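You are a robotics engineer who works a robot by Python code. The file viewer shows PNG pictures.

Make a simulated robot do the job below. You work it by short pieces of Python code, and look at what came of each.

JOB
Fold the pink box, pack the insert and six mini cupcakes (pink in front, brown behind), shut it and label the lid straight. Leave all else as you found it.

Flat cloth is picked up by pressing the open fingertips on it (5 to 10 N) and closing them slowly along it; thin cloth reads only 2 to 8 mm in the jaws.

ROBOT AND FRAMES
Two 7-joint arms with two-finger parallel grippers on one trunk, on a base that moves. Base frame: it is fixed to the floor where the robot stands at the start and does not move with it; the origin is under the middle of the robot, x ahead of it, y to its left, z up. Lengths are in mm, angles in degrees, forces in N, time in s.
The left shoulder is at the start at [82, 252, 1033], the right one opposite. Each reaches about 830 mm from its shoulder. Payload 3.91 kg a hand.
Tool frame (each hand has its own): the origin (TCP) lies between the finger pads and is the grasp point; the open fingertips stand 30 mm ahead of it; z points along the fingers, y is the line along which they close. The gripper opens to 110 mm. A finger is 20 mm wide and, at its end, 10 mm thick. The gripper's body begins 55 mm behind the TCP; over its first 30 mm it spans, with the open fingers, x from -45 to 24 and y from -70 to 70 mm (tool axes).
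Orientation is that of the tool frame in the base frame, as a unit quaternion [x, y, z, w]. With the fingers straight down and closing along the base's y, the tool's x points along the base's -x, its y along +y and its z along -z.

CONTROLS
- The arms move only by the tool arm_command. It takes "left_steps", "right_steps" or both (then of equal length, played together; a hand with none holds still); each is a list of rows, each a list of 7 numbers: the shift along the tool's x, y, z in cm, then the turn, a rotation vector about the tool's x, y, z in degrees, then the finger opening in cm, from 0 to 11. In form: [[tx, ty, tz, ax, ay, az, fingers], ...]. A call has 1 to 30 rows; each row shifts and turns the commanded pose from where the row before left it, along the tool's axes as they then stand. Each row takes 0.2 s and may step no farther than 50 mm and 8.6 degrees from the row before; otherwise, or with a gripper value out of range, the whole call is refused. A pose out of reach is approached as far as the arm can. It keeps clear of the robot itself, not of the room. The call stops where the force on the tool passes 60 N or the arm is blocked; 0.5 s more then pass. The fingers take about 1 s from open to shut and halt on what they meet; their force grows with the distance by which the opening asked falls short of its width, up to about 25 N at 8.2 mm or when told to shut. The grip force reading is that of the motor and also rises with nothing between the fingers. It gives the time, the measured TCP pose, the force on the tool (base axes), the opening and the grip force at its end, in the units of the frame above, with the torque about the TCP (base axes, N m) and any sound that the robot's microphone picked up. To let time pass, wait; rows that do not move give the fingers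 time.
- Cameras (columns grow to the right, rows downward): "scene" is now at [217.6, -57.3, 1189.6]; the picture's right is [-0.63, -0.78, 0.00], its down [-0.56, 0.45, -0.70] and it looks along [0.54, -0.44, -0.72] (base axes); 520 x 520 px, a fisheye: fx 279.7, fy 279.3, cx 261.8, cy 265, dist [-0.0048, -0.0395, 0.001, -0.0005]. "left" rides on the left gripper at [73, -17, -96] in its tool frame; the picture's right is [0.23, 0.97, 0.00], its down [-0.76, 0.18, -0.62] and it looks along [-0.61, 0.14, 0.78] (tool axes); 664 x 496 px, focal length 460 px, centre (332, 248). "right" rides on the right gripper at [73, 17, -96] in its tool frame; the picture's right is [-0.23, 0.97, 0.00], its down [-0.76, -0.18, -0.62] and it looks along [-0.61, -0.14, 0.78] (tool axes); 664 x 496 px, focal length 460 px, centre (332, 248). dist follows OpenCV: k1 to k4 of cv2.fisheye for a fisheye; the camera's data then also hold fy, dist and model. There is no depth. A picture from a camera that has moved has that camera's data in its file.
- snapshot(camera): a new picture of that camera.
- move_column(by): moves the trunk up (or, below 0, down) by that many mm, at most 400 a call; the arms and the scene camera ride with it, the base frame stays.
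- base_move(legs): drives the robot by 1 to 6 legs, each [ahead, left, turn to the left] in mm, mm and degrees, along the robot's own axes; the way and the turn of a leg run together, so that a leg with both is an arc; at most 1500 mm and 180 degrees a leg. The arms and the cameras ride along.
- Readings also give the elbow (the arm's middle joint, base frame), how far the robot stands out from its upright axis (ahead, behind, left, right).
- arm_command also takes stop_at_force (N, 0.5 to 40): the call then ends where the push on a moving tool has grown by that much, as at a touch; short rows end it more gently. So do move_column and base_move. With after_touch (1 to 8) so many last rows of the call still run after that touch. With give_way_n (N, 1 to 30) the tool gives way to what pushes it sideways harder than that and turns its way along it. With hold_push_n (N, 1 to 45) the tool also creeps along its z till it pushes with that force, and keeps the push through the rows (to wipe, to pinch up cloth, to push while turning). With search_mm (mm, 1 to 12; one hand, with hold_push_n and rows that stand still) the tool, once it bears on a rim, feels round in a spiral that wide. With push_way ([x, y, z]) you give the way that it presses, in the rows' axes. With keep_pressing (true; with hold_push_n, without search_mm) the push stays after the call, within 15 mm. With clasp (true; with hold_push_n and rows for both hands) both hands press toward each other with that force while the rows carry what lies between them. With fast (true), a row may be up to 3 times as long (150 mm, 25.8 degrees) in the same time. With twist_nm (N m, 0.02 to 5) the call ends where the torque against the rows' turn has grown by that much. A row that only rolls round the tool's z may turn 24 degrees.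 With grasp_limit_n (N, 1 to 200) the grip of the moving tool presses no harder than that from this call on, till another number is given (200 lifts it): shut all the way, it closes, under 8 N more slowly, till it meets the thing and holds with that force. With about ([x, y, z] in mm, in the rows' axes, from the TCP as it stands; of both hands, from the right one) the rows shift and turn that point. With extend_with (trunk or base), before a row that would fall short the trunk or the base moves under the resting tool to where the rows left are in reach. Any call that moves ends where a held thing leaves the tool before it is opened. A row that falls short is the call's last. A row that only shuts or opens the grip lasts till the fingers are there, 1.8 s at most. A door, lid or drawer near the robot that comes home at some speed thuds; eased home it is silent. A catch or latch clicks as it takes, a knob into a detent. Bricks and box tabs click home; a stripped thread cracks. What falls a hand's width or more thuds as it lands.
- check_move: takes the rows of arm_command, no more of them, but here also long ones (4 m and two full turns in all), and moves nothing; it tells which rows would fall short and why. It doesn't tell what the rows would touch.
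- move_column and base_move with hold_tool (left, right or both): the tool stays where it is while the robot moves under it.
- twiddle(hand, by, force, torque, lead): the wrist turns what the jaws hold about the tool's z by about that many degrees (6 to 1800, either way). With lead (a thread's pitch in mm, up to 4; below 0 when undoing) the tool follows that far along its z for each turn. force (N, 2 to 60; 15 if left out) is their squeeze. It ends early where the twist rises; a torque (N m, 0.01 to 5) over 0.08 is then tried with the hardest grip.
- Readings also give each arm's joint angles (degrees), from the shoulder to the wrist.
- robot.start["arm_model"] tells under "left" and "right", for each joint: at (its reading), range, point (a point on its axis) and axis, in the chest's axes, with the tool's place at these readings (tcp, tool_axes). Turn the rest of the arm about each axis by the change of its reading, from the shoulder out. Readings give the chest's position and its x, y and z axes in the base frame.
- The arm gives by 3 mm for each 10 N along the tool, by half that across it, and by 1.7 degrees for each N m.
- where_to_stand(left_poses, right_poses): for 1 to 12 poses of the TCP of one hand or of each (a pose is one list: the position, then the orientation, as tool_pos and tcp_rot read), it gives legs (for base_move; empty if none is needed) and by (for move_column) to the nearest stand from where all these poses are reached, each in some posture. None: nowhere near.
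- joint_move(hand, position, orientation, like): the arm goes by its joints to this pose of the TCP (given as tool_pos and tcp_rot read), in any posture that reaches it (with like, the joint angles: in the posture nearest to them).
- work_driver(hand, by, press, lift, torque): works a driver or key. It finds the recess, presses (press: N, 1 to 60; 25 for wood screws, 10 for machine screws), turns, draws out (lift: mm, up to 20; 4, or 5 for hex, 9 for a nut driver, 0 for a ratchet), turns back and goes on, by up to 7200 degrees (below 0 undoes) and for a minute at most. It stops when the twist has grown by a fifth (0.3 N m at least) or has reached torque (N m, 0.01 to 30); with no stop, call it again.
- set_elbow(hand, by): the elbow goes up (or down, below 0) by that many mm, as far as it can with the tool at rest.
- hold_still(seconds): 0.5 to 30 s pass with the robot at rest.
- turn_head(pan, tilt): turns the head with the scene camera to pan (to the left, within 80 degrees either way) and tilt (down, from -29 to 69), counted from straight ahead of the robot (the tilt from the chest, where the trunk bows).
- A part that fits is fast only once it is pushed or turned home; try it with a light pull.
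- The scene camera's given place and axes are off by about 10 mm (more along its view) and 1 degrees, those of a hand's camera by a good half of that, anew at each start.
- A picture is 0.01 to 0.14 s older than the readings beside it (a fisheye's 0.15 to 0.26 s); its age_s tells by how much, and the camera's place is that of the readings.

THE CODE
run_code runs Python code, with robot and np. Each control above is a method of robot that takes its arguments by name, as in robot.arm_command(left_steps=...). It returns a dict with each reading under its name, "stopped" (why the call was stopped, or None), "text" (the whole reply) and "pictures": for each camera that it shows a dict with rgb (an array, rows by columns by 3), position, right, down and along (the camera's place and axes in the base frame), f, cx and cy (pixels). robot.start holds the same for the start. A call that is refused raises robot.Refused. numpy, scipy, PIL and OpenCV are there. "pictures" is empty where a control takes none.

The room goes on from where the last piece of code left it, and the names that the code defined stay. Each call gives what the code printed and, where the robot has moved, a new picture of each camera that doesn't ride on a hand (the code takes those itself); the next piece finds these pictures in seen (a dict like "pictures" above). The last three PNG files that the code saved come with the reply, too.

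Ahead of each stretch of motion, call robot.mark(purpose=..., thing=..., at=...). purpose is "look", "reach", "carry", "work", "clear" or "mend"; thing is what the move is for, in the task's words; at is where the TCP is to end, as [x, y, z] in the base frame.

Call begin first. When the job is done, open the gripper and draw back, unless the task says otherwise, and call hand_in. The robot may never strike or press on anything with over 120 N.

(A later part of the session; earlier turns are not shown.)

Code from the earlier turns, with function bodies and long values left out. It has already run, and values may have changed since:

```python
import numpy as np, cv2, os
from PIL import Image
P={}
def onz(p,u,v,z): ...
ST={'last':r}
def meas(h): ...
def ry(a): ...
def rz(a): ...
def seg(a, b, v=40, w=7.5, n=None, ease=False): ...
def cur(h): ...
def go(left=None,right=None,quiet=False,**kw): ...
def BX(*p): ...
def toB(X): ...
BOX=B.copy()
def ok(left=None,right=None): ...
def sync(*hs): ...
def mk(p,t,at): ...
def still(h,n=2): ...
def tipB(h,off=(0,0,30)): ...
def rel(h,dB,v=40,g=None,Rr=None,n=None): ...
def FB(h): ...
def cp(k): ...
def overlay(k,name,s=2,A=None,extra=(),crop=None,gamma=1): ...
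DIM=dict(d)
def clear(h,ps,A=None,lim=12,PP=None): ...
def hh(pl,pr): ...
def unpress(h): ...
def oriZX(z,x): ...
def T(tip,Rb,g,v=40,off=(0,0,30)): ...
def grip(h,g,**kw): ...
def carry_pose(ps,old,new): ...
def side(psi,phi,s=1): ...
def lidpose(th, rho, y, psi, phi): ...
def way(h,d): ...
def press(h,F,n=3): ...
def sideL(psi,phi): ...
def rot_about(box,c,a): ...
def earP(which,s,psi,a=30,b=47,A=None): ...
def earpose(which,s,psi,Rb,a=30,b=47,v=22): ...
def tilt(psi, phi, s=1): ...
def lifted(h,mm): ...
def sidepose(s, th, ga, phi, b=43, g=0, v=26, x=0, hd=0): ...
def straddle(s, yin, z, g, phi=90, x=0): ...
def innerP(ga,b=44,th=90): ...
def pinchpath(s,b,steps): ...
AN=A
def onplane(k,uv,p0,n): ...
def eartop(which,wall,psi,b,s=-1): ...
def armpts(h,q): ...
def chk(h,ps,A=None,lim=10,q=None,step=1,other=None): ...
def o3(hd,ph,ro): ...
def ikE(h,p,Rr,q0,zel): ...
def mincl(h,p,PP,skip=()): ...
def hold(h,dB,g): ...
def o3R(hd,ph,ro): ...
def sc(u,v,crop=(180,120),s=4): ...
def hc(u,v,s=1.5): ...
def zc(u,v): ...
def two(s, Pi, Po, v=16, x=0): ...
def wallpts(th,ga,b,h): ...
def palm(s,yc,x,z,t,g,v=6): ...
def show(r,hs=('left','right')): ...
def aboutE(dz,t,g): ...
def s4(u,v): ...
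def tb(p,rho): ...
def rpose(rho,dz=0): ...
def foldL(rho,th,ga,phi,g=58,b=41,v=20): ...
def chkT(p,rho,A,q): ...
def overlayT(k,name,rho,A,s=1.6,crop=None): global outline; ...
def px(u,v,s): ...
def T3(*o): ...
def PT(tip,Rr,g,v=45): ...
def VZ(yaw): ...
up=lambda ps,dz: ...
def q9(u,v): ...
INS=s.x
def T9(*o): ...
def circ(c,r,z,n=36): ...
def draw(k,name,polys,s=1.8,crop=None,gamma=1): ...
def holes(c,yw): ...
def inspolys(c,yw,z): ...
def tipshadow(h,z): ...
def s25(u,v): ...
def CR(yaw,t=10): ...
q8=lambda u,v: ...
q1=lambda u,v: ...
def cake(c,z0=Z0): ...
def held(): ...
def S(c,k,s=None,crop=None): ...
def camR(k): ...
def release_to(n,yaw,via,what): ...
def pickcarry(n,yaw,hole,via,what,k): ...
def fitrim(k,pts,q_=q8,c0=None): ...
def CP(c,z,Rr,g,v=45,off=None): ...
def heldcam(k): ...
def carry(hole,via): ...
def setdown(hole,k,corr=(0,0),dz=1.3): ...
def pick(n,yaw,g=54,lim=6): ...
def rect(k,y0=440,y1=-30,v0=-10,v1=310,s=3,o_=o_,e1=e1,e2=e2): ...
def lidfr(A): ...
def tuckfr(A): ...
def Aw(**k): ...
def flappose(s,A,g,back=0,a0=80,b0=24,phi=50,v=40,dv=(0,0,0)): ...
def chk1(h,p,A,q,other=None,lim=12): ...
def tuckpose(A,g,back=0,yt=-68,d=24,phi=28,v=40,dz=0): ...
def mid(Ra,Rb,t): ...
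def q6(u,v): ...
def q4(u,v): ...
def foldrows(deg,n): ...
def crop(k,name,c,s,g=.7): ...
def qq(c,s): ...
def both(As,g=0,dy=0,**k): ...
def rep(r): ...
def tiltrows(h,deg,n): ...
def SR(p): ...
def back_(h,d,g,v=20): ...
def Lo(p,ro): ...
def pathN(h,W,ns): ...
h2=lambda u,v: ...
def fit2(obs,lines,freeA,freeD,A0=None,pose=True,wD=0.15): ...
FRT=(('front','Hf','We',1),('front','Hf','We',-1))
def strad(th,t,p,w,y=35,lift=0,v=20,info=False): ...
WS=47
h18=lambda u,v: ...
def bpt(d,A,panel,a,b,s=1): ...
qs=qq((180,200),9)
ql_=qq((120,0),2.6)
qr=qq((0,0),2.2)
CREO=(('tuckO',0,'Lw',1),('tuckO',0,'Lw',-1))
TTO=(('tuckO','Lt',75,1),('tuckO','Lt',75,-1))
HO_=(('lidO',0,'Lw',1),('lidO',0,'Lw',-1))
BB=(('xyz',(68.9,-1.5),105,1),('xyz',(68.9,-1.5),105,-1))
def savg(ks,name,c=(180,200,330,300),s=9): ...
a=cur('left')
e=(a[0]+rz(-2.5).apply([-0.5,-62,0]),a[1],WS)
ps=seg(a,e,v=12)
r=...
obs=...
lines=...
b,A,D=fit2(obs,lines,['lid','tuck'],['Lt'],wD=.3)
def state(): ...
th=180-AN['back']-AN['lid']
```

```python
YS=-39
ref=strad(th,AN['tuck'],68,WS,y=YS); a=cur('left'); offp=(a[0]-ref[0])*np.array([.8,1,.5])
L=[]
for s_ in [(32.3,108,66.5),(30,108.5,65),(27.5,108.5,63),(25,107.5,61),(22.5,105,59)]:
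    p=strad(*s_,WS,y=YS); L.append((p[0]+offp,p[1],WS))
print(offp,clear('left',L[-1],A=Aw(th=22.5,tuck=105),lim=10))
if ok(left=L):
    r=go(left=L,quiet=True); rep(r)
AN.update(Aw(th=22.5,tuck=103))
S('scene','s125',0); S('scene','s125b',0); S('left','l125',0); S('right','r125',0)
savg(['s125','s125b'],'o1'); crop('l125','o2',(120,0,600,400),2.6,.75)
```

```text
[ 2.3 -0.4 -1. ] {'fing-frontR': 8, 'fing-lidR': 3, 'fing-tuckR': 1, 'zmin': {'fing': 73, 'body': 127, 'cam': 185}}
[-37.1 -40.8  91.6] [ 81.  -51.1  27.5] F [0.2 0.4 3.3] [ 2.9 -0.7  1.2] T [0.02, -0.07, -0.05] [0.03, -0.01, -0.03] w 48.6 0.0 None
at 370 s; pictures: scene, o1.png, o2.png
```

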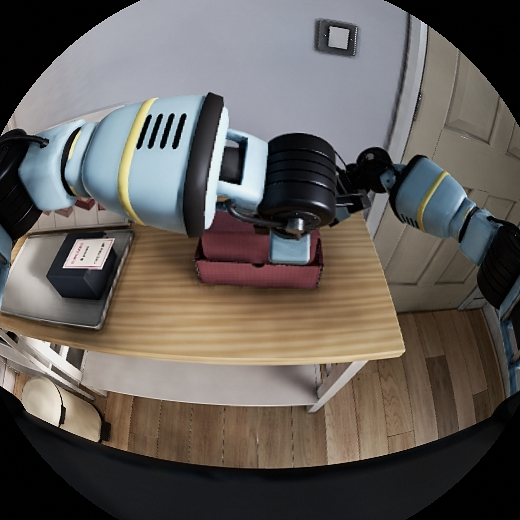

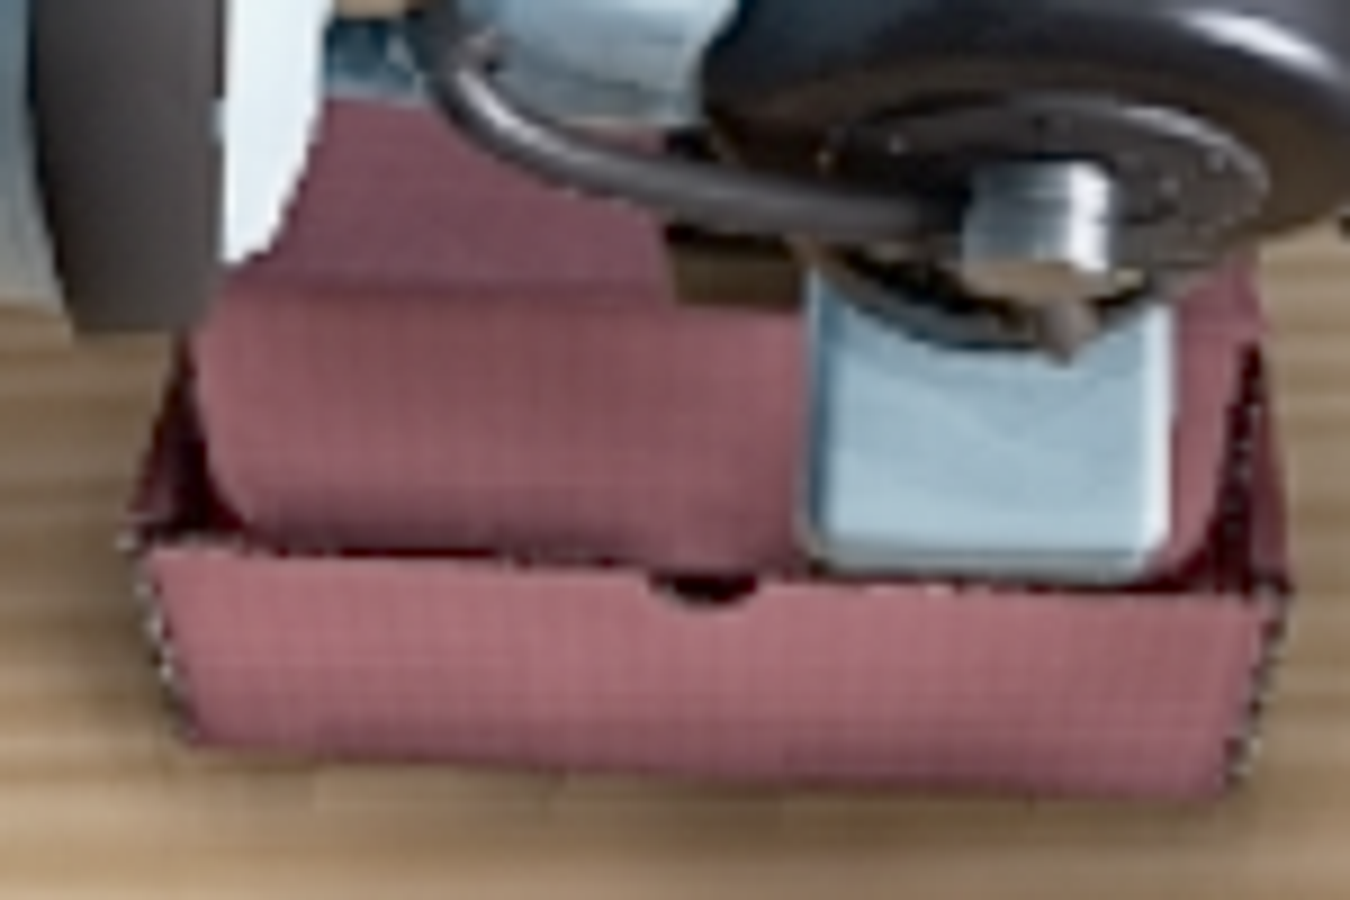

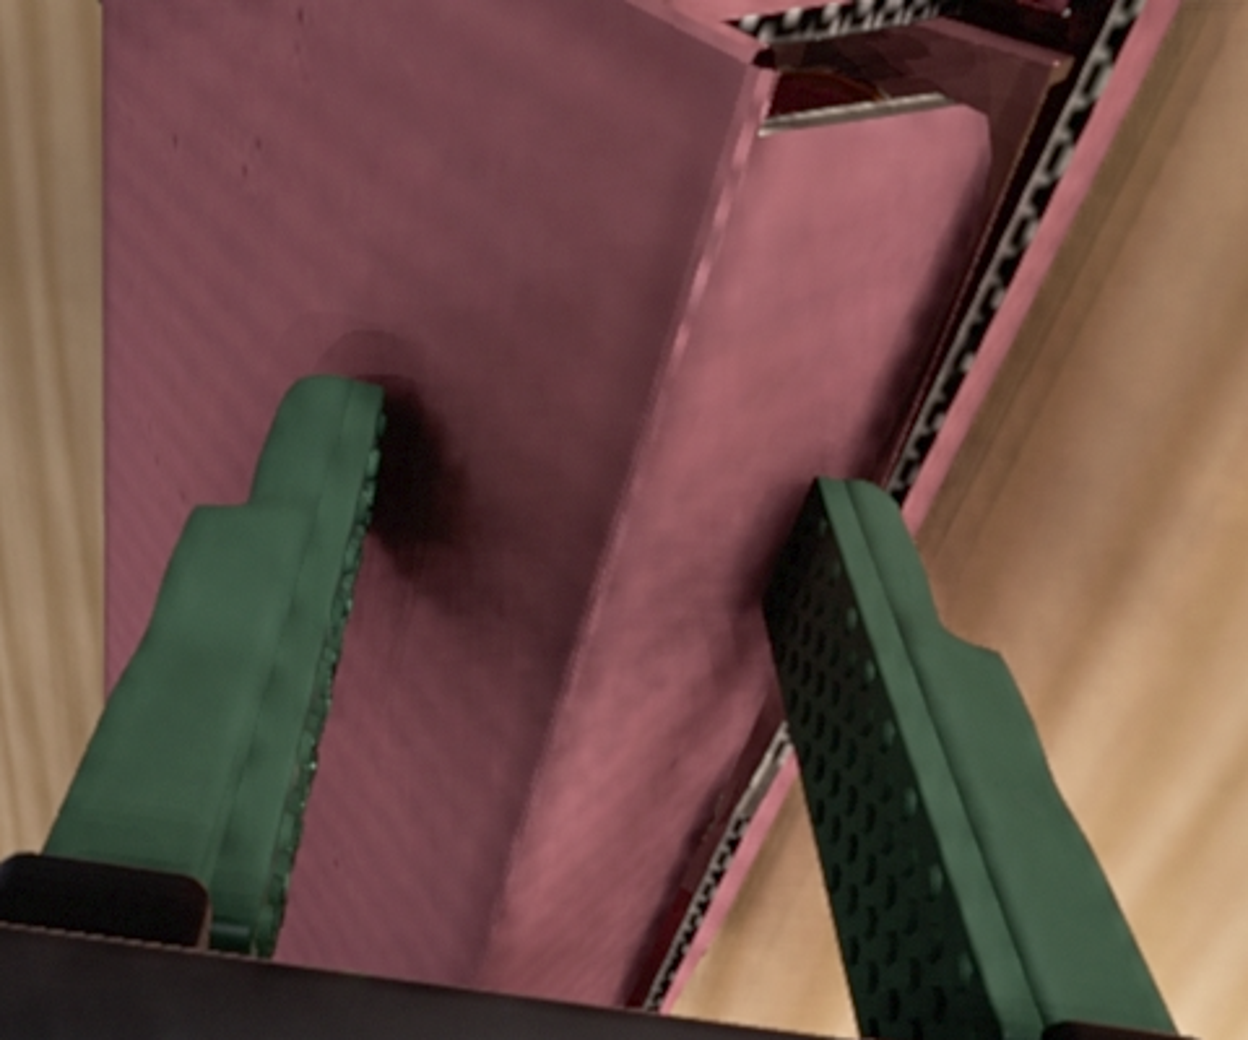

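```python
a=cur('left'); sg_=1 if rz(-BOX[3]).apply(a[1].apply([0,1,0]))[0]>0 else -1
f0=toB(a[0]+a[1].apply([0,sg_*WS/2,30])); o1,e1,n1=lidfr(AN); print(sg_,f0,(f0-o1)@e1,-(f0-o1)@n1)
def lidpush(th,p,w,a0=96,y=None,dn=1.5):
    o,e,nn=lidfr(Aw(th=th)); c=o+a0*e-dn*nn; c[1]=f0[1] if y is None else y
    return T(c,SR(p),w,off=(0,sg_*w/2,30))[:3]
L=[lidpush(*x) for x in [(22,65,47),(21.3,71,47),(20.5,77,52),(19.5,81,60),(17,83,66),(13.5,84,66),(10,84,66),(6.5,84,66),(3.5,84,66),(1.5,84,66)]]
for p,t in zip(L,[22,21.3,20.5,19.5,17,13.5,10,6.5,3.5,1.5]): print(np.round(toB(p[0]+p[1].apply([0,-sg_*p[2]/2,30]))),{k:v for k,v in clear('left',p,A=Aw(th=t,tuck=88+t*.7),lim=9).items() if k!='zmin'},hh(p,cur('right')))
print(ok(left=L))
```

```text
-1 [-16.9 -39.2 102.5] 91.15611882311694 1.4138123897398753
[-64. -39.  84.] {'fing-lidR': 2, 'fing-tuckR': 6} 59
[-67. -39.  87.] {'fing-lidR': 2, 'fing-tuckR': 8} 59
[-73. -39.  90.] {'fing-lidR': 2} 59
[-82. -39.  90.] {'fing-lidR': 2} 60
[-90. -39.  88.] {'fing-lidR': 2} 60
[-92. -39.  83.] {'fing-lidR': 2} 61
[-93. -39.  78.] {'fing-lidR': 2} 61
[-94. -39.  72.] {'fing-lidR': 2} 61
[-95. -39.  67.] {'fing-lidR': 2} 61
[-95. -39.  63.] {'fing-lidR': 2} 61
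True
at 370 s; pictures: scene
```

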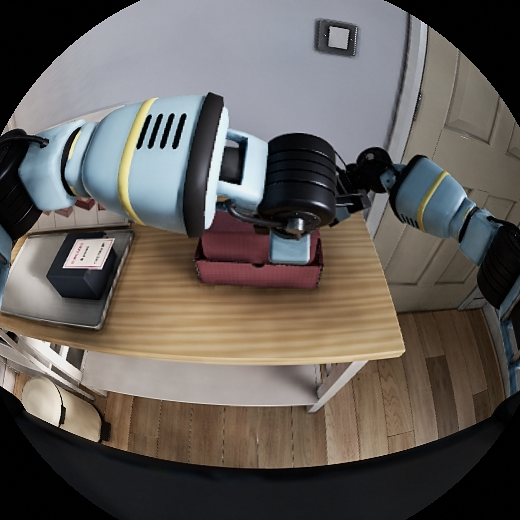

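```python
L=[lidpush(*x,a0=93) for x in [(22,65,47),(21.3,71,47),(20.5,77,52),(19.5,81,60),(17,83,66),(13.5,84,66),(10,84,66),(6.5,84,66),(3.5,84,66),(1.5,84,66)]]
mk('work','lid of the pink box',lidpush(0,84,66)[0])
r=go(left=L,quiet=True); rep(r); print([l for l in r['text'].split('\n') if any(w in l.lower() for w in ('click','sound','hear','thud'))])
def rear(): p,Rm=meas('left'); return toB(p+Rm.apply([0,sg_*ST['last']['left_gripper_width']/2,30]))
print(rear())
if r['stopped'] is None and np.linalg.norm(FB('left'))<12:
    r=go(left=still('left',4),hold_push_n=10,keep_pressing=True,push_way=way('left',[0,0,-1]),quiet=True); rep(r); print(rear()); print([l for l in r['text'].split('\n') if any(w in l.lower() for w in ('click','sound','hear','thud'))])
AN.update(Aw(th=0,tuck=88))
S('scene','s126',0); S('scene','s126b',0); S('left','l126',0); S('right','r126',0)
savg(['s126','s126b'],'o1'); crop('l126','o2',(0,0,664,400),2,.75); crop('r126','o3',(0,0,450,420),2.2,.55)
```

```text
[-59.6 -40.   70.9] [ 80.2 -48.6  28.5] F [-1.3  1.8  8.5] [ 0.4 -0.3 -0.1] T [0.03, -0.25, 0.03] [-0.03, 0.01, -0.02] w 65.8 0.0 None
[]
[-27.  -40.1  74.7]
[-59.6 -40.2  70.6] [ 80.3 -48.7  28.3] F [-2.1  1.2 10.8] [ 0.3 -0.4 -0.4] T [0.03, -0.29, 0.06] [0.03, -0.05, -0.03] w 65.7 0.0 None
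[-27.  -40.3  74.6]
[]
at 373 s; pictures: scene, o1.png, o2.png, o3.png
```

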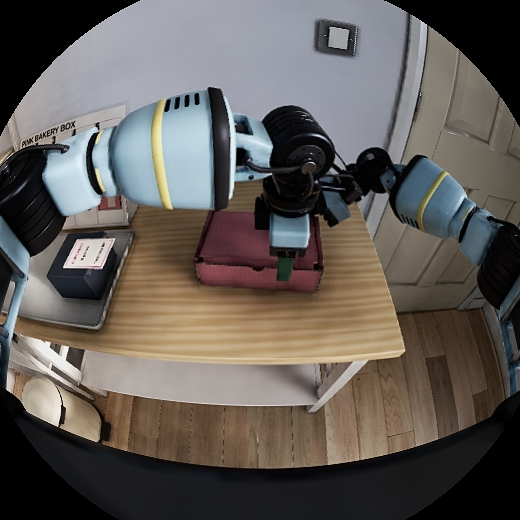

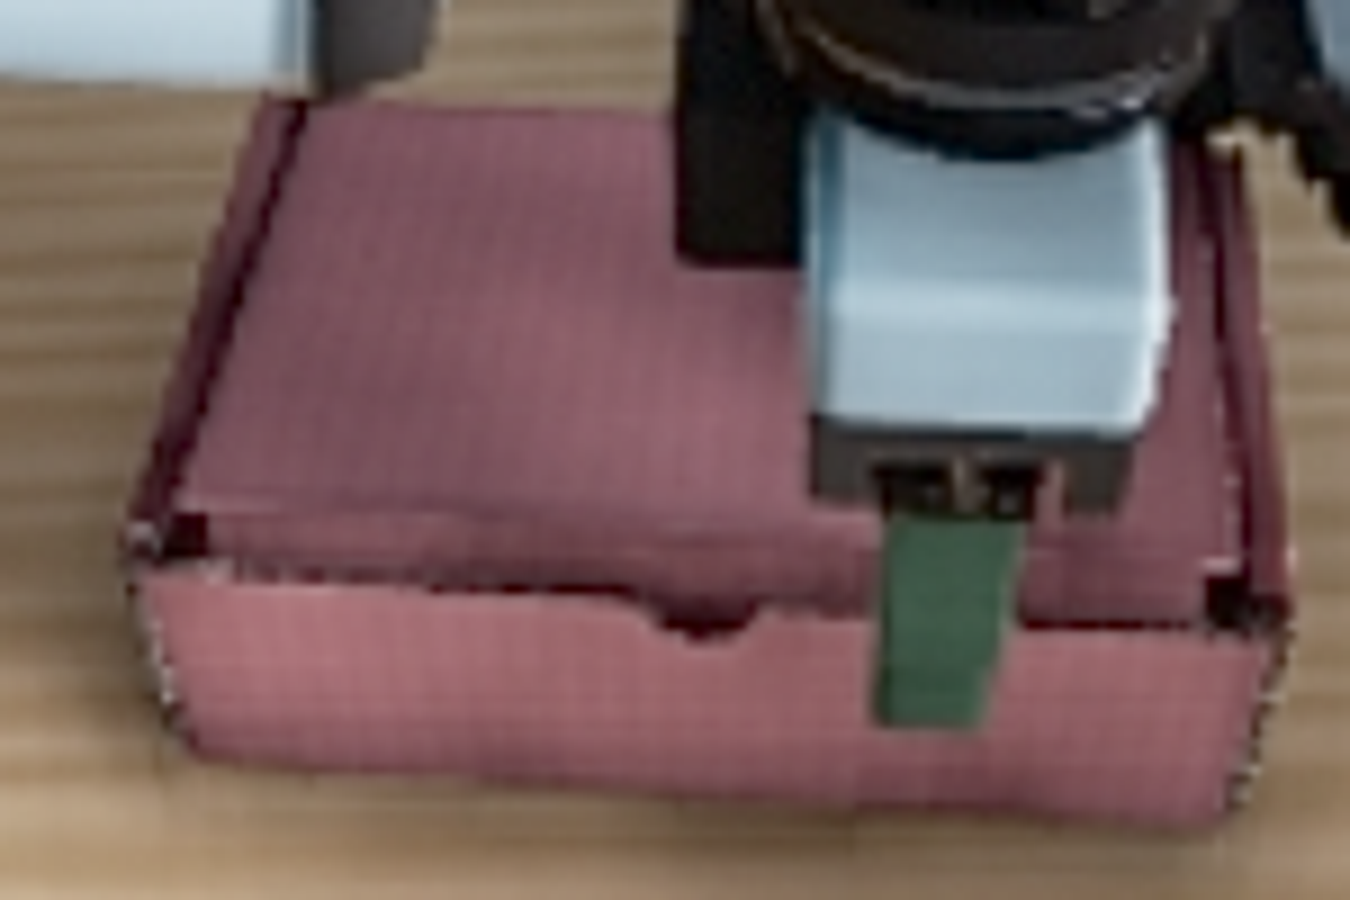

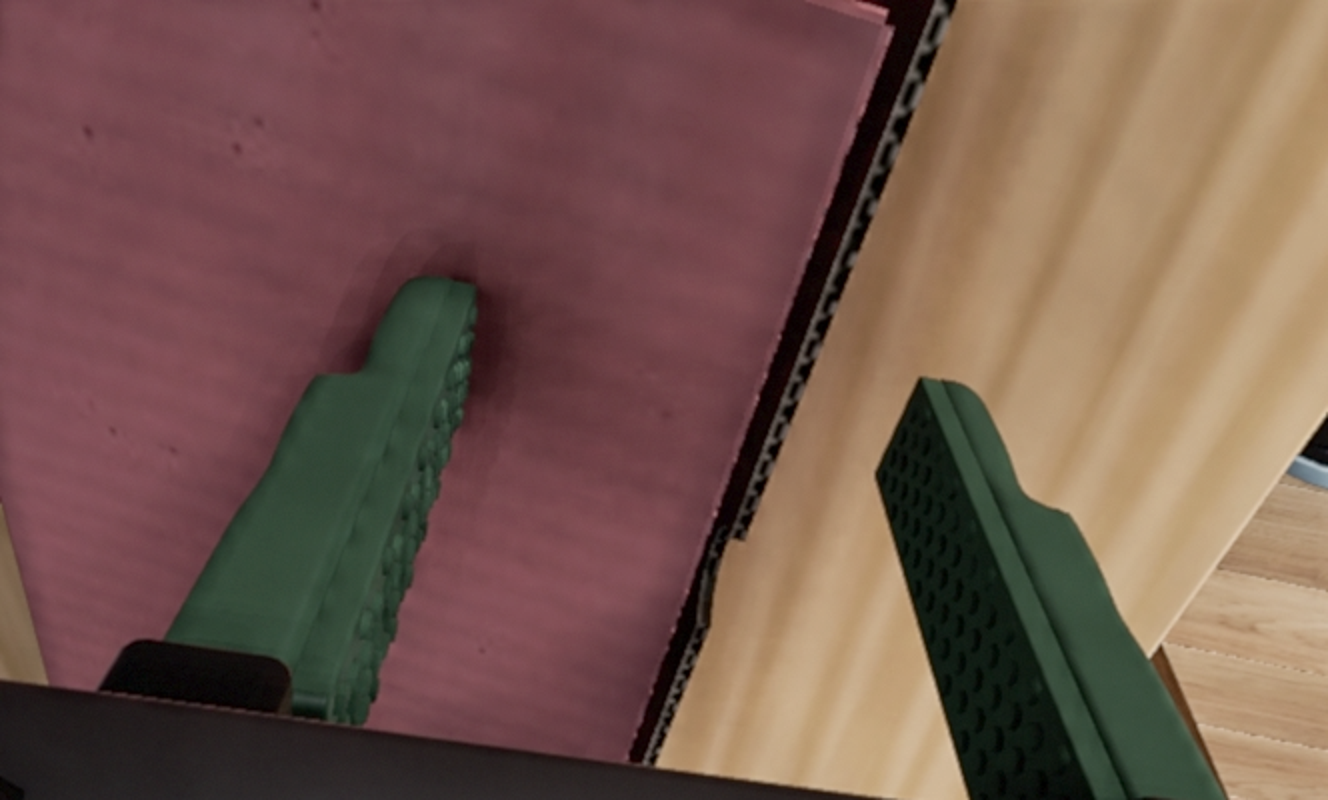

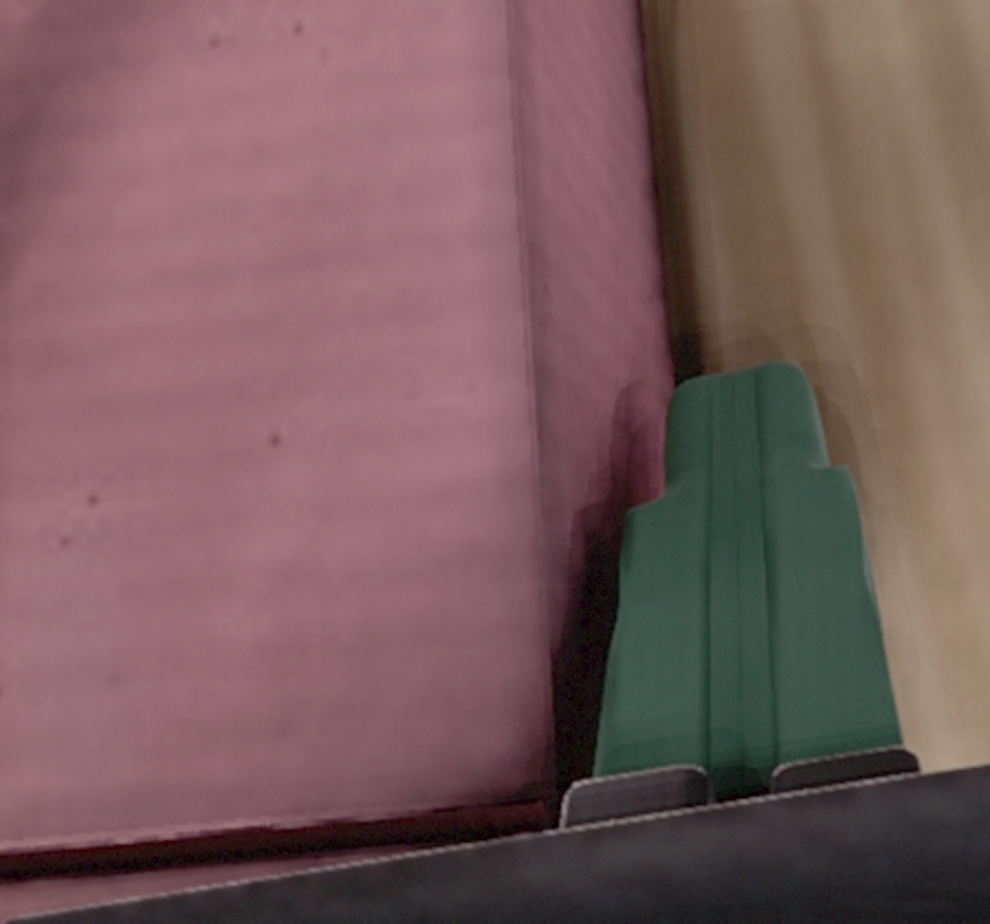

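```python
print(INS)
for k,q_,pts in [('l125',ql_,[(1058,63),(1020,160),(940,370),(890,480),(935,20)]),('l124',ql_,[(1042,35),(1005,120),(1010,18)])]:
    print(k,[np.round(toB(onz(cp(k),*q_(*u),798)),1).tolist() for u in pts])
B114=np.array([568.3,-335.8,783,-11.6]); tb=lambda X: rz(-B114[3]).apply(X-B114[:3])
qr_=qq((0,0),3.4); ql2=qq((264,0),3.4)
print('r114',[np.round(tb(onz(cp('r114'),*qr_(*u),798)),1).tolist() for u in [(1050,280),(880,620),(800,733),(350,498),(40,345),(130,155),(700,75)]])
print('l114',[np.round(tb(onz(cp('l114'),*ql2(*u),798)),1).tolist() for u in [(338,298),(580,125),(660,735),(940,540),(1225,340)]])
crop('l125','o1',(380,0,600,220),5,.45); crop('l126','o2',(280,0,520,400),2.6,.4)
print([k for k in P if k.startswith('l6') or k.startswith('l7')])
```

```text
[604.3 247.7 -10.3 797.   54.1  57.9  19.8 174.6 108. ]
l125 [[-57.5, -89.5, 15.0], [-58.2, -76.5, 15.0], [-60.4, -44.2, 15.0], [-60.6, -23.6, 15.0], [-39.2, -89.6, 15.0]]
l124 [[-55.6, -91.8, 15.0], [-56.2, -79.2, 15.0], [-50.1, -92.4, 15.0]]
r114 [[52.8, -86.8, 15.0], [-24.9, -90.4, 15.0], [-53.5, -87.4, 15.0], [-57.0, 15.5, 15.0], [-61.0, 83.9, 15.0], [-18.6, 85.8, 15.0], [52.7, -5.4, 15.0]]
l114 [[48.2, 89.5, 15.0], [50.7, 31.4, 15.0], [-60.5, 80.8, 15.0], [-57.2, 13.3, 15.0], [-53.6, -54.1, 15.0]]
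['l6', 'l60', 'l62', 'l63', 'l64', 'l65', 'l66', 'l67', 'l68', 'l69', 'l70', 'l71', 'l72', 'l73', 'l74', 'l75', 'l76', 'l77', 'l78', 'l79']
at 373 s; pictures: o1.png, o2.png
```

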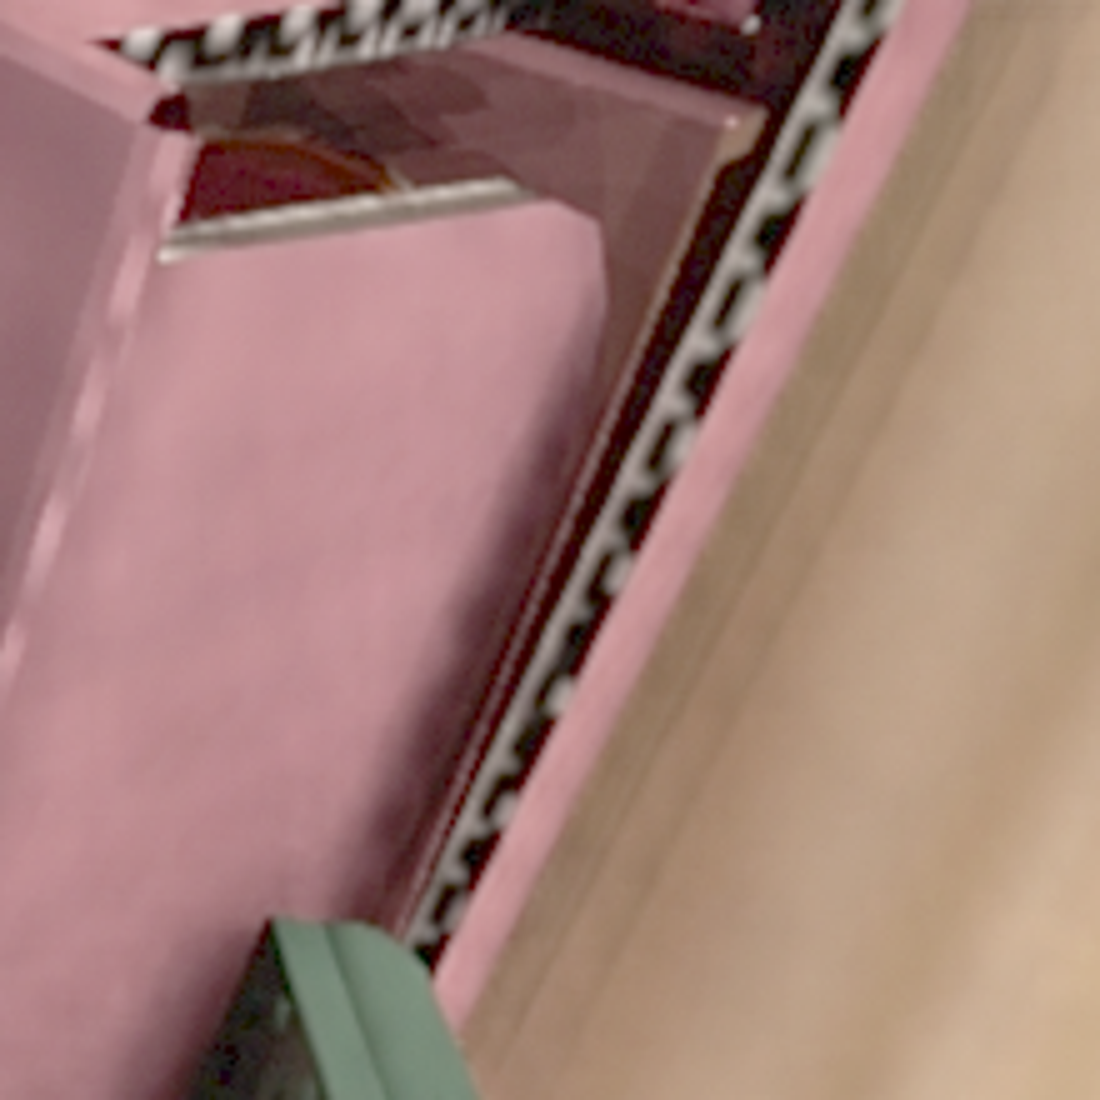

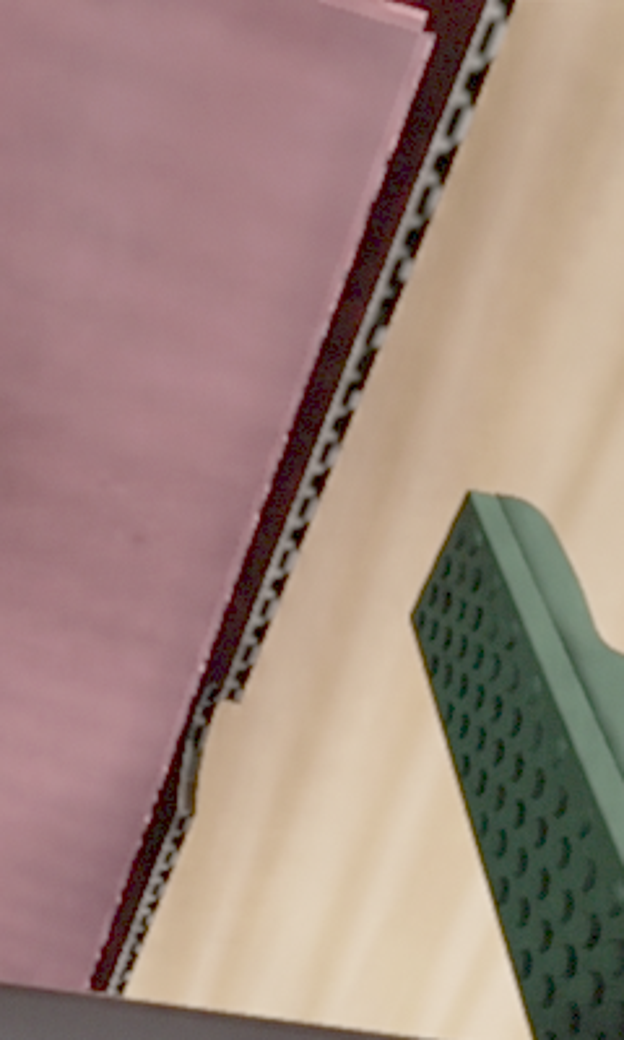

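```python
mk('mend','lid of the pink box',cur('left')[0]+[0,0,16])
lifted('left',4); ps=rel('left',[0,0,18],n=3)
r=go(left=ps,quiet=True); rep(r); print(rear())
S('scene','s127',0); S('scene','s127b',0); S('left','l127',0); S('right','r127',0)
savg(['s127','s127b'],'o1'); crop('l127','o2',(0,0,664,400),2,.75); crop('r127','o3',(0,0,450,420),2.2,.55)
```

```text
[-60.4 -39.2  83. ] [ 80.  -50.2  27.1] F [ 0.4 -0.2  0.6] [ 0.3  0.  -0.2] T [0.02, 0.01, 0.03] [0.0, -0.01, 0.02] w 65.8 0.0 None
[-27.7 -39.3  86.6]
at 374 s; pictures: scene, o1.png, o2.png, o3.png
```

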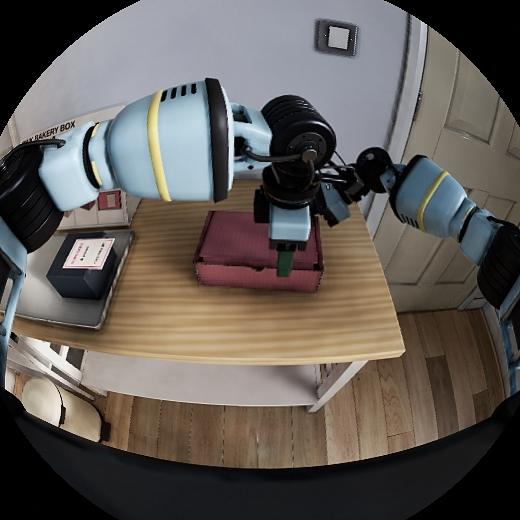

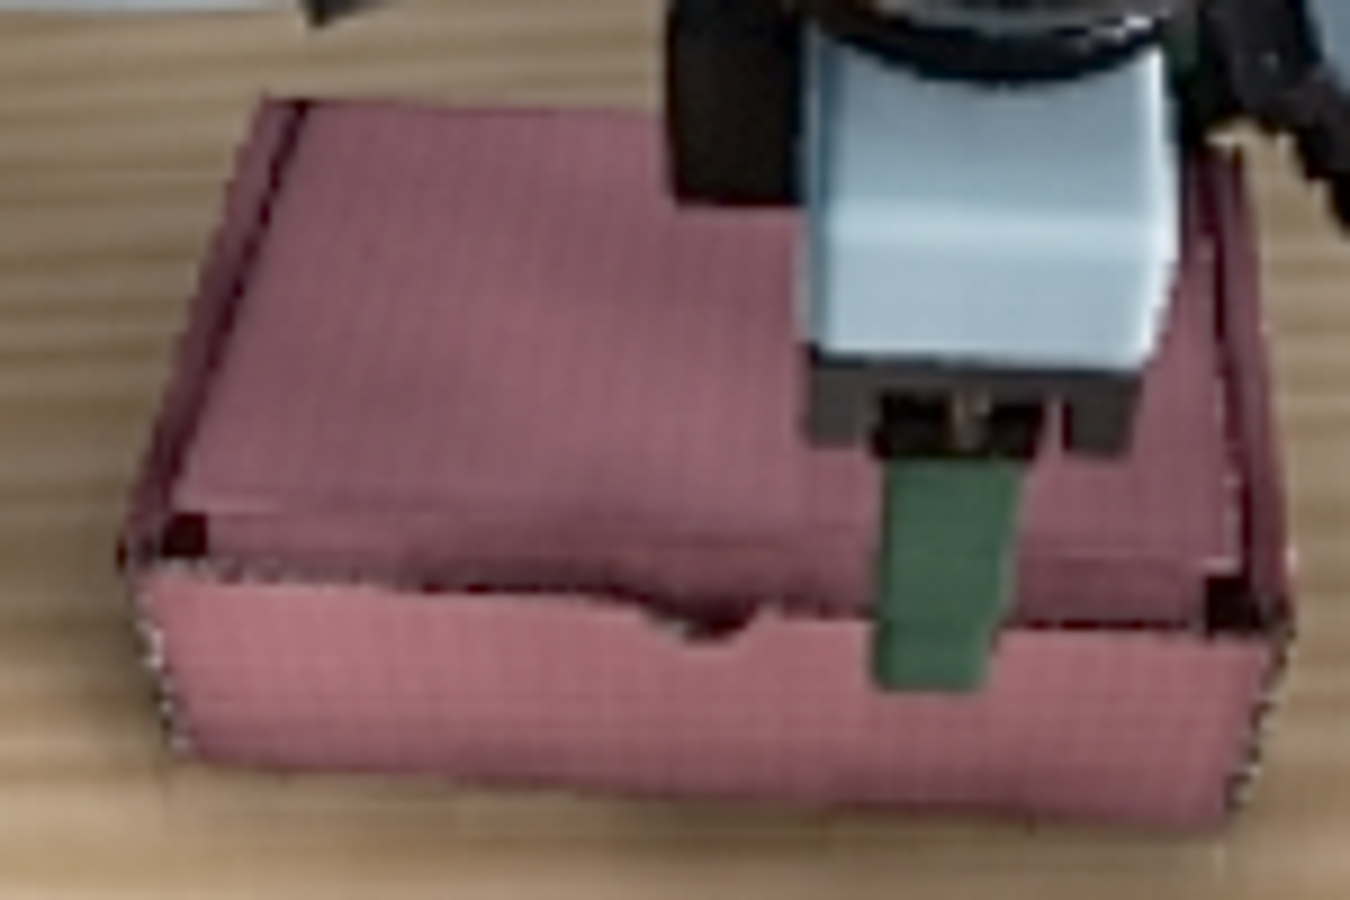

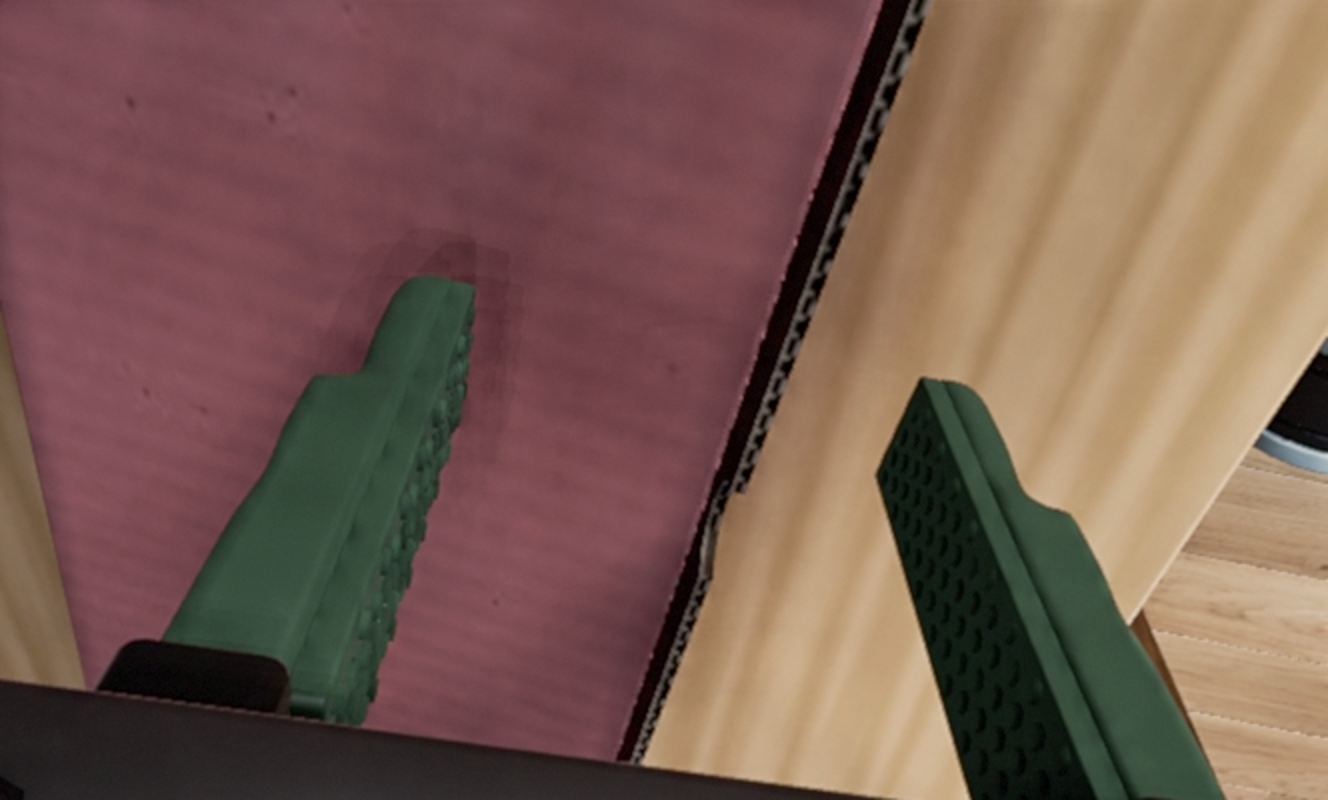

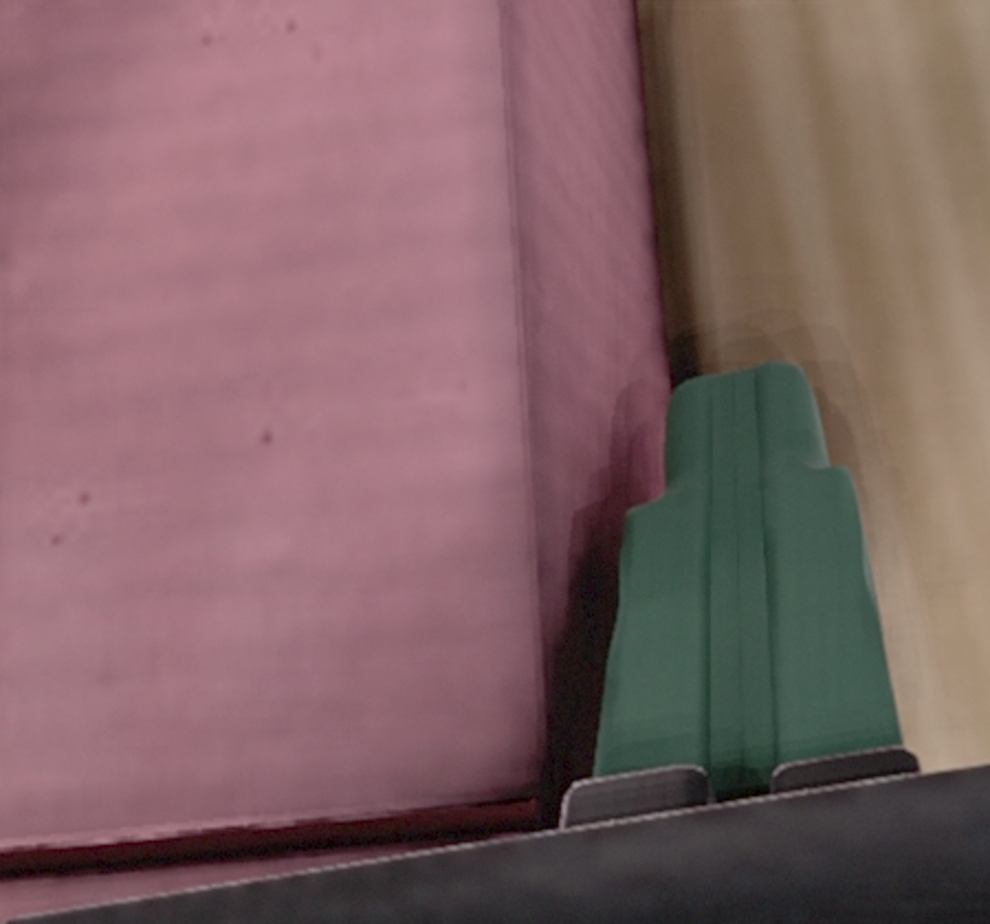

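```python
from scipy import ndimage as ndi
def cherries(k):
    a=P[k]['rgb'].astype(float); m=(a[...,0]>55)&(a[...,0]>3.2*a[...,1])&(a[...,0]>3.0*a[...,2])
    m=ndi.binary_fill_holes(ndi.binary_closing(m,iterations=2)); m=ndi.binary_opening(m,iterations=3); lab,n=ndi.label(m); out=[]
    for i,sl in enumerate(ndi.find_objects(lab)):
        h,w=sl[0].stop-sl[0].start,sl[1].stop-sl[1].start; ar=(lab[sl]==i+1).sum()
        if 8<=h<=30 and 8<=w<=30 and ar>0.6*h*w and .7<h/w<1.4:
            c=ndi.center_of_mass(lab==i+1); out.append((c[1],c[0]))
    return out
BH={'r103':(548.6,-314.6,-2.5),'l103':(549.5,-314.6,-2.5),'r104':(573.4,-315.9,-2.2),'l104':(573.4,-315.9,-2.2),'r107':(573.4,-315.9,-3.0),'l107':(573.4,-315.9,-3.0),'r109':(574.5,-318,-2.8),'l109':(574.5,-318,-2.8),
    'r112':(579.6,-316.7,-2.4),'l112':(579.6,-316.7,-2.4),'l113':(566.7,-335.2,-12),'r114':(568.3,-335.8,-11.6),'l114':(568.3,-335.8,-11.6),'r115':(568.3,-335.8,-11.6),'l115':(568.3,-335.8,-11.6),'r116':(586,-318,-3.3),'l116':(586,-318,-3.3),'r117':(585.2,-318.2,-3),'l117':(585.2,-318.2,-3)}
for k,bx in BH.items():
    print(k,[np.round(rz(-bx[2]).apply(onz(cp(k),*u,783+42)-[bx[0],bx[1],783])[:2]).astype(int).tolist() for u in cherries(k)])
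obs=[('s127',qs(122,550),'out','-Do','Ho',1),('s127',qs(1292,615),'out','-Do','Ho',-1),('s127',qs(183,752),'out','-Do',0,1),('s127',qs(1232,822),'out','-Do',0,-1),('s127',qs(265,95),'out','Do','Ho',1),
     ('s127',qs(175,505),'lidO','Ld+1','Lw+1',1),('s127',qs(1240,566),'lidO','Ld+1','Lw+1',-1),('s127',qs(703,602),'front','Hf',0,1),
     ('l126',h2(892,26),'lidO','Ld+1.5','Lw',-1),('l126',h2(739,541),'front','Hf','nw',-1),('l127',h2(742,492),'front','Hf','nw',-1)]
lines=[('l126',h2(945,5),*FRT),('l126',h2(650,760),*FRT),('l127',h2(920,5),*FRT),('l127',h2(635,758),*FRT),('l127',h2(883,3),*CREO),('l127',h2(614,758),*CREO),('l127',h2(2,310),*HO_),('l127',h2(84,682),*HO_),('r127',qr(636,5),*BB),('r127',qr(670,380),*BB)]
b,A,D=fit2(obs,lines,['lid'],[],A0=Aw(th=4,tuck=91))
```

```text
r103 [[26, 55], [-27, 55], [25, -2]]
l103 []
r104 [[-31, 57], [24, 56], [-31, -1], [23, -1], [-31, -59], [25, -58]]
l104 [[-29, 55]]
r107 [[25, -58]]
l107 [[-27, 75]]
r109 [[-34, 0]]
l109 []
r112 [[24, -1], [24, 57]]
l112 [[26, -5], [-23, 69]]
l113 [[-28, -3], [-32, 56]]
r114 [[24, -1], [-34, 57], [-31, -2]]
l114 []
r115 [[-33, 0]]
l115 [[25, 0]]
r116 [[-33, -2]]
l116 []
r117 []
l117 []
pose [ 580.4 -327.4   -6.3] {'lid': 86.7} th 2.8 res [ 0.7 -0.3  0.7  1.1 -0.1  2.1  0.2  2.   0.5 -0.2  0.6  1.8  0.9  2.7
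  0.3 -1.1  8.3  3.6 -3.8 -0.2 -6.7 -4.3  2.4  1.9  7.4  3.4 -0.4 -1.
 -3.2 -1.3 -2.1 -3.5]
at 374 s; pictures: none, as the robot has not moved
```

```python
BOX[[0,1,3]]=[580.8,-327.4,-6.1]; AN.update(Aw(th=3.6,tuck=91,fl=88)); sync()
WR=[T((104,-48,46),side(0,66),0),T((112,22,26),side(0,66),0)]
Rp=pathN('right',WR,[4,4])
WL=[T((-86,-20,112),SR(84),66),T((-112,5,108),SR(84),66)]
L=pathN('left',WL,[3,5])
q=np.array(ST['last']['right_joint angles'])
for p,l in zip(Rp,L): q=chk1('right',p,AN,q,l,lim=12)
e=T((50,22,26),side(0,66),0); print(hh(L[-1],e[:3]),ok(left=L,right=Rp))
B_=BOX.copy(); BOX[:3]=BX(-32,0,0); print(clear('right',e[:3],lim=12),clear('left',L[-1],lim=40)); BOX[:]=B_
```

```text
[ 91. -48.  31.] {'fing-backR': 10, 'fing-lidR': 11, 'body-outR': 11} zmin 24 q [121, 21, -97, 53, -47, 62, -70] 0.0 elb [380, -660, 1014] wr [659, -535, 975] 66
[ 96. -48.  36.] {} zmin 30 q [125, 18, -100, 52, -50, 64, -65] 0.0 elb [384, -646, 1032] wr [662, -517, 995] 73
[100. -48.  41.] {} zmin 36 q [128, 15, -104, 50, -52, 66, -61] 0.0 elb [389, -628, 1047] wr [666, -496, 1014] 83
[104. -48.  46.] {} zmin 42 q [130, 11, -107, 46, -55, 69, -58] 0.0 elb [392, -607, 1059] wr [670, -475, 1030] 80
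[106. -30.  41.] {} zmin 37 q [129, 8, -106, 43, -55, 70, -58] 0.0 elb [395, -587, 1053] wr [673, -458, 1025] 82
[108. -13.  36.] {} zmin 32 q [128, 4, -106, 38, -54, 70, -59] 0.0 elb [397, -566, 1047] wr [677, -441, 1020] 85
[110.   5.  31.] {} zmin 27 q [127, 0, -106, 31, -54, 71, -61] 0.0 elb [397, -541, 1039] wr [681, -424, 1015] 91
[112.  22.  26.] {} zmin 22 q [125, -6, -105, 21, -54, 74, -64] 0.0 elb [393, -506, 1029] wr [685, -406, 1010] 99
47 True
{'fing-backL': 0, 'fing-lidL': 2, 'fing-backR': 0, 'fing-lidR': 2, 'zmin': {'fing': 22, 'body': 85, 'cam': 161}} {'fing-lidL': 38, 'fing-lidR': 38, 'zmin': {'fing': 104, 'body': 174, 'cam': 218}}
at 374 s; pictures: scene
```

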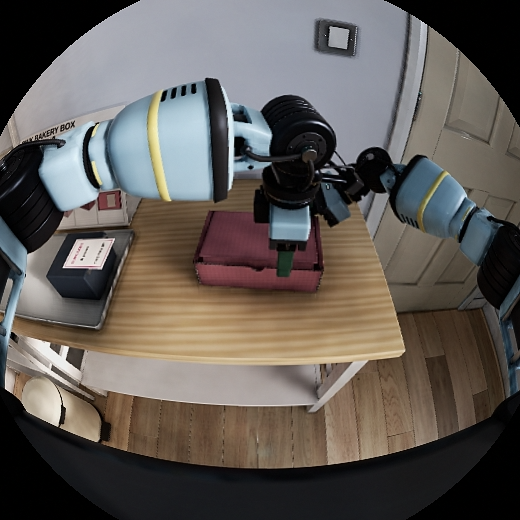

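```python
RN=ry(-15)*side(0,70)
WR=[T((102,-46,52),mid(side(0,40),RN,.75),0),T((114,18,48),RN,0)]
Rp=pathN('right',WR,[4,4])
WL=[T((-92,-20,112),SR(80),66),T((-128,8,112),SR(76),66)]
L=pathN('left',WL,[3,5])
q=np.array(ST['last']['right_joint angles'])
for p,l in zip(Rp,L): q=chk1('right',p,AN,q,l,lim=12)
e=T((52,18,48),RN,0); q=chk1('right',e,AN,q,L[-1]); 
B_=BOX.copy(); BOX[:3]=BX(-32,0,0); print(clear('right',e[:3],lim=12),clear('left',L[-1],lim=40)); BOX[:]=B_
if ok(left=L,right=Rp) and hh(L[-1],e[:3])>25:
    mk('mend','pink box',Rp[-1][0])
    r=go(left=L,right=Rp,quiet=True); rep(r); print(r['right_joint angles'])
    S('scene','s128',0); S('left','l128',0); S('right','r128',0)
    overlay('r128','o1',1.5,gamma=.6); overlay('l128','o2',1.5,gamma=.6)
```

```text
[ 91. -47.  33.] {'fing-backR': 8, 'fing-lidR': 8, 'fing-flR': 9, 'fing-outR': 12, 'body-backR': 11, 'body-outR': 9} zmin 26 q [121, 23, -97, 58, -48, 58, -69] 0.0 elb [375, -672, 1015] wr [649, -536, 974] 65
[ 94. -47.  39.] {'fing-backR': 10, 'fing-lidR': 10} zmin 32 q [125, 23, -101, 61, -52, 55, -63] 0.0 elb [376, -671, 1035] wr [642, -519, 993] 71
[ 98. -46.  45.] {} zmin 38 q [129, 22, -105, 64, -57, 53, -57] 0.0 elb [377, -665, 1055] wr [635, -500, 1011] 79
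[102. -46.  52.] {} zmin 45 q [133, 20, -109, 66, -62, 52, -51] 0.0 elb [378, -656, 1075] wr [627, -481, 1026] 79
[105. -30.  51.] {} zmin 45 q [134, 17, -110, 64, -63, 52, -49] 0.0 elb [383, -638, 1078] wr [629, -458, 1028] 81
[108. -14.  50.] {} zmin 44 q [134, 13, -111, 62, -64, 53, -47] 0.0 elb [388, -618, 1080] wr [631, -436, 1029] 84
[111.   2.  49.] {} zmin 43 q [134, 10, -112, 59, -65, 53, -46] 0.0 elb [391, -598, 1081] wr [633, -413, 1030] 84
[114.  18.  48.] {} zmin 42 q [134, 6, -113, 55, -66, 54, -45] 0.0 elb [393, -576, 1080] wr [635, -391, 1031] 86
[52. 18. 48.] {'fing-backL': 5, 'fing-lidL': 1, 'fing-backR': 5, 'fing-lidR': 2} zmin 42 q [141, 12, -117, 77, -72, 48, -29] 0.0 elb [382, -611, 1114] wr [573, -384, 1031] 29
{'fing-backL': 2, 'fing-lidL': 2, 'fing-backR': 2, 'fing-lidR': 2, 'zmin': {'fing': 42, 'body': 92, 'cam': 179}} {'zmin': {'fing': 102, 'body': 170, 'cam': 219}}
[-125.7    6.2  113.7] [114.   20.4  48.4] F [ 0.2 -0.7  0.2] [ 0.8 -0.1 -0.8] T [-0.01, 0.01, -0.03] [0.02, -0.01, 0.0] w 65.8 0.0 None
[133.6, 6.2, -111.3, 55.4, -67.2, 54.2, -44.9]
at 376 s; pictures: scene, o1.png, o2.png
```

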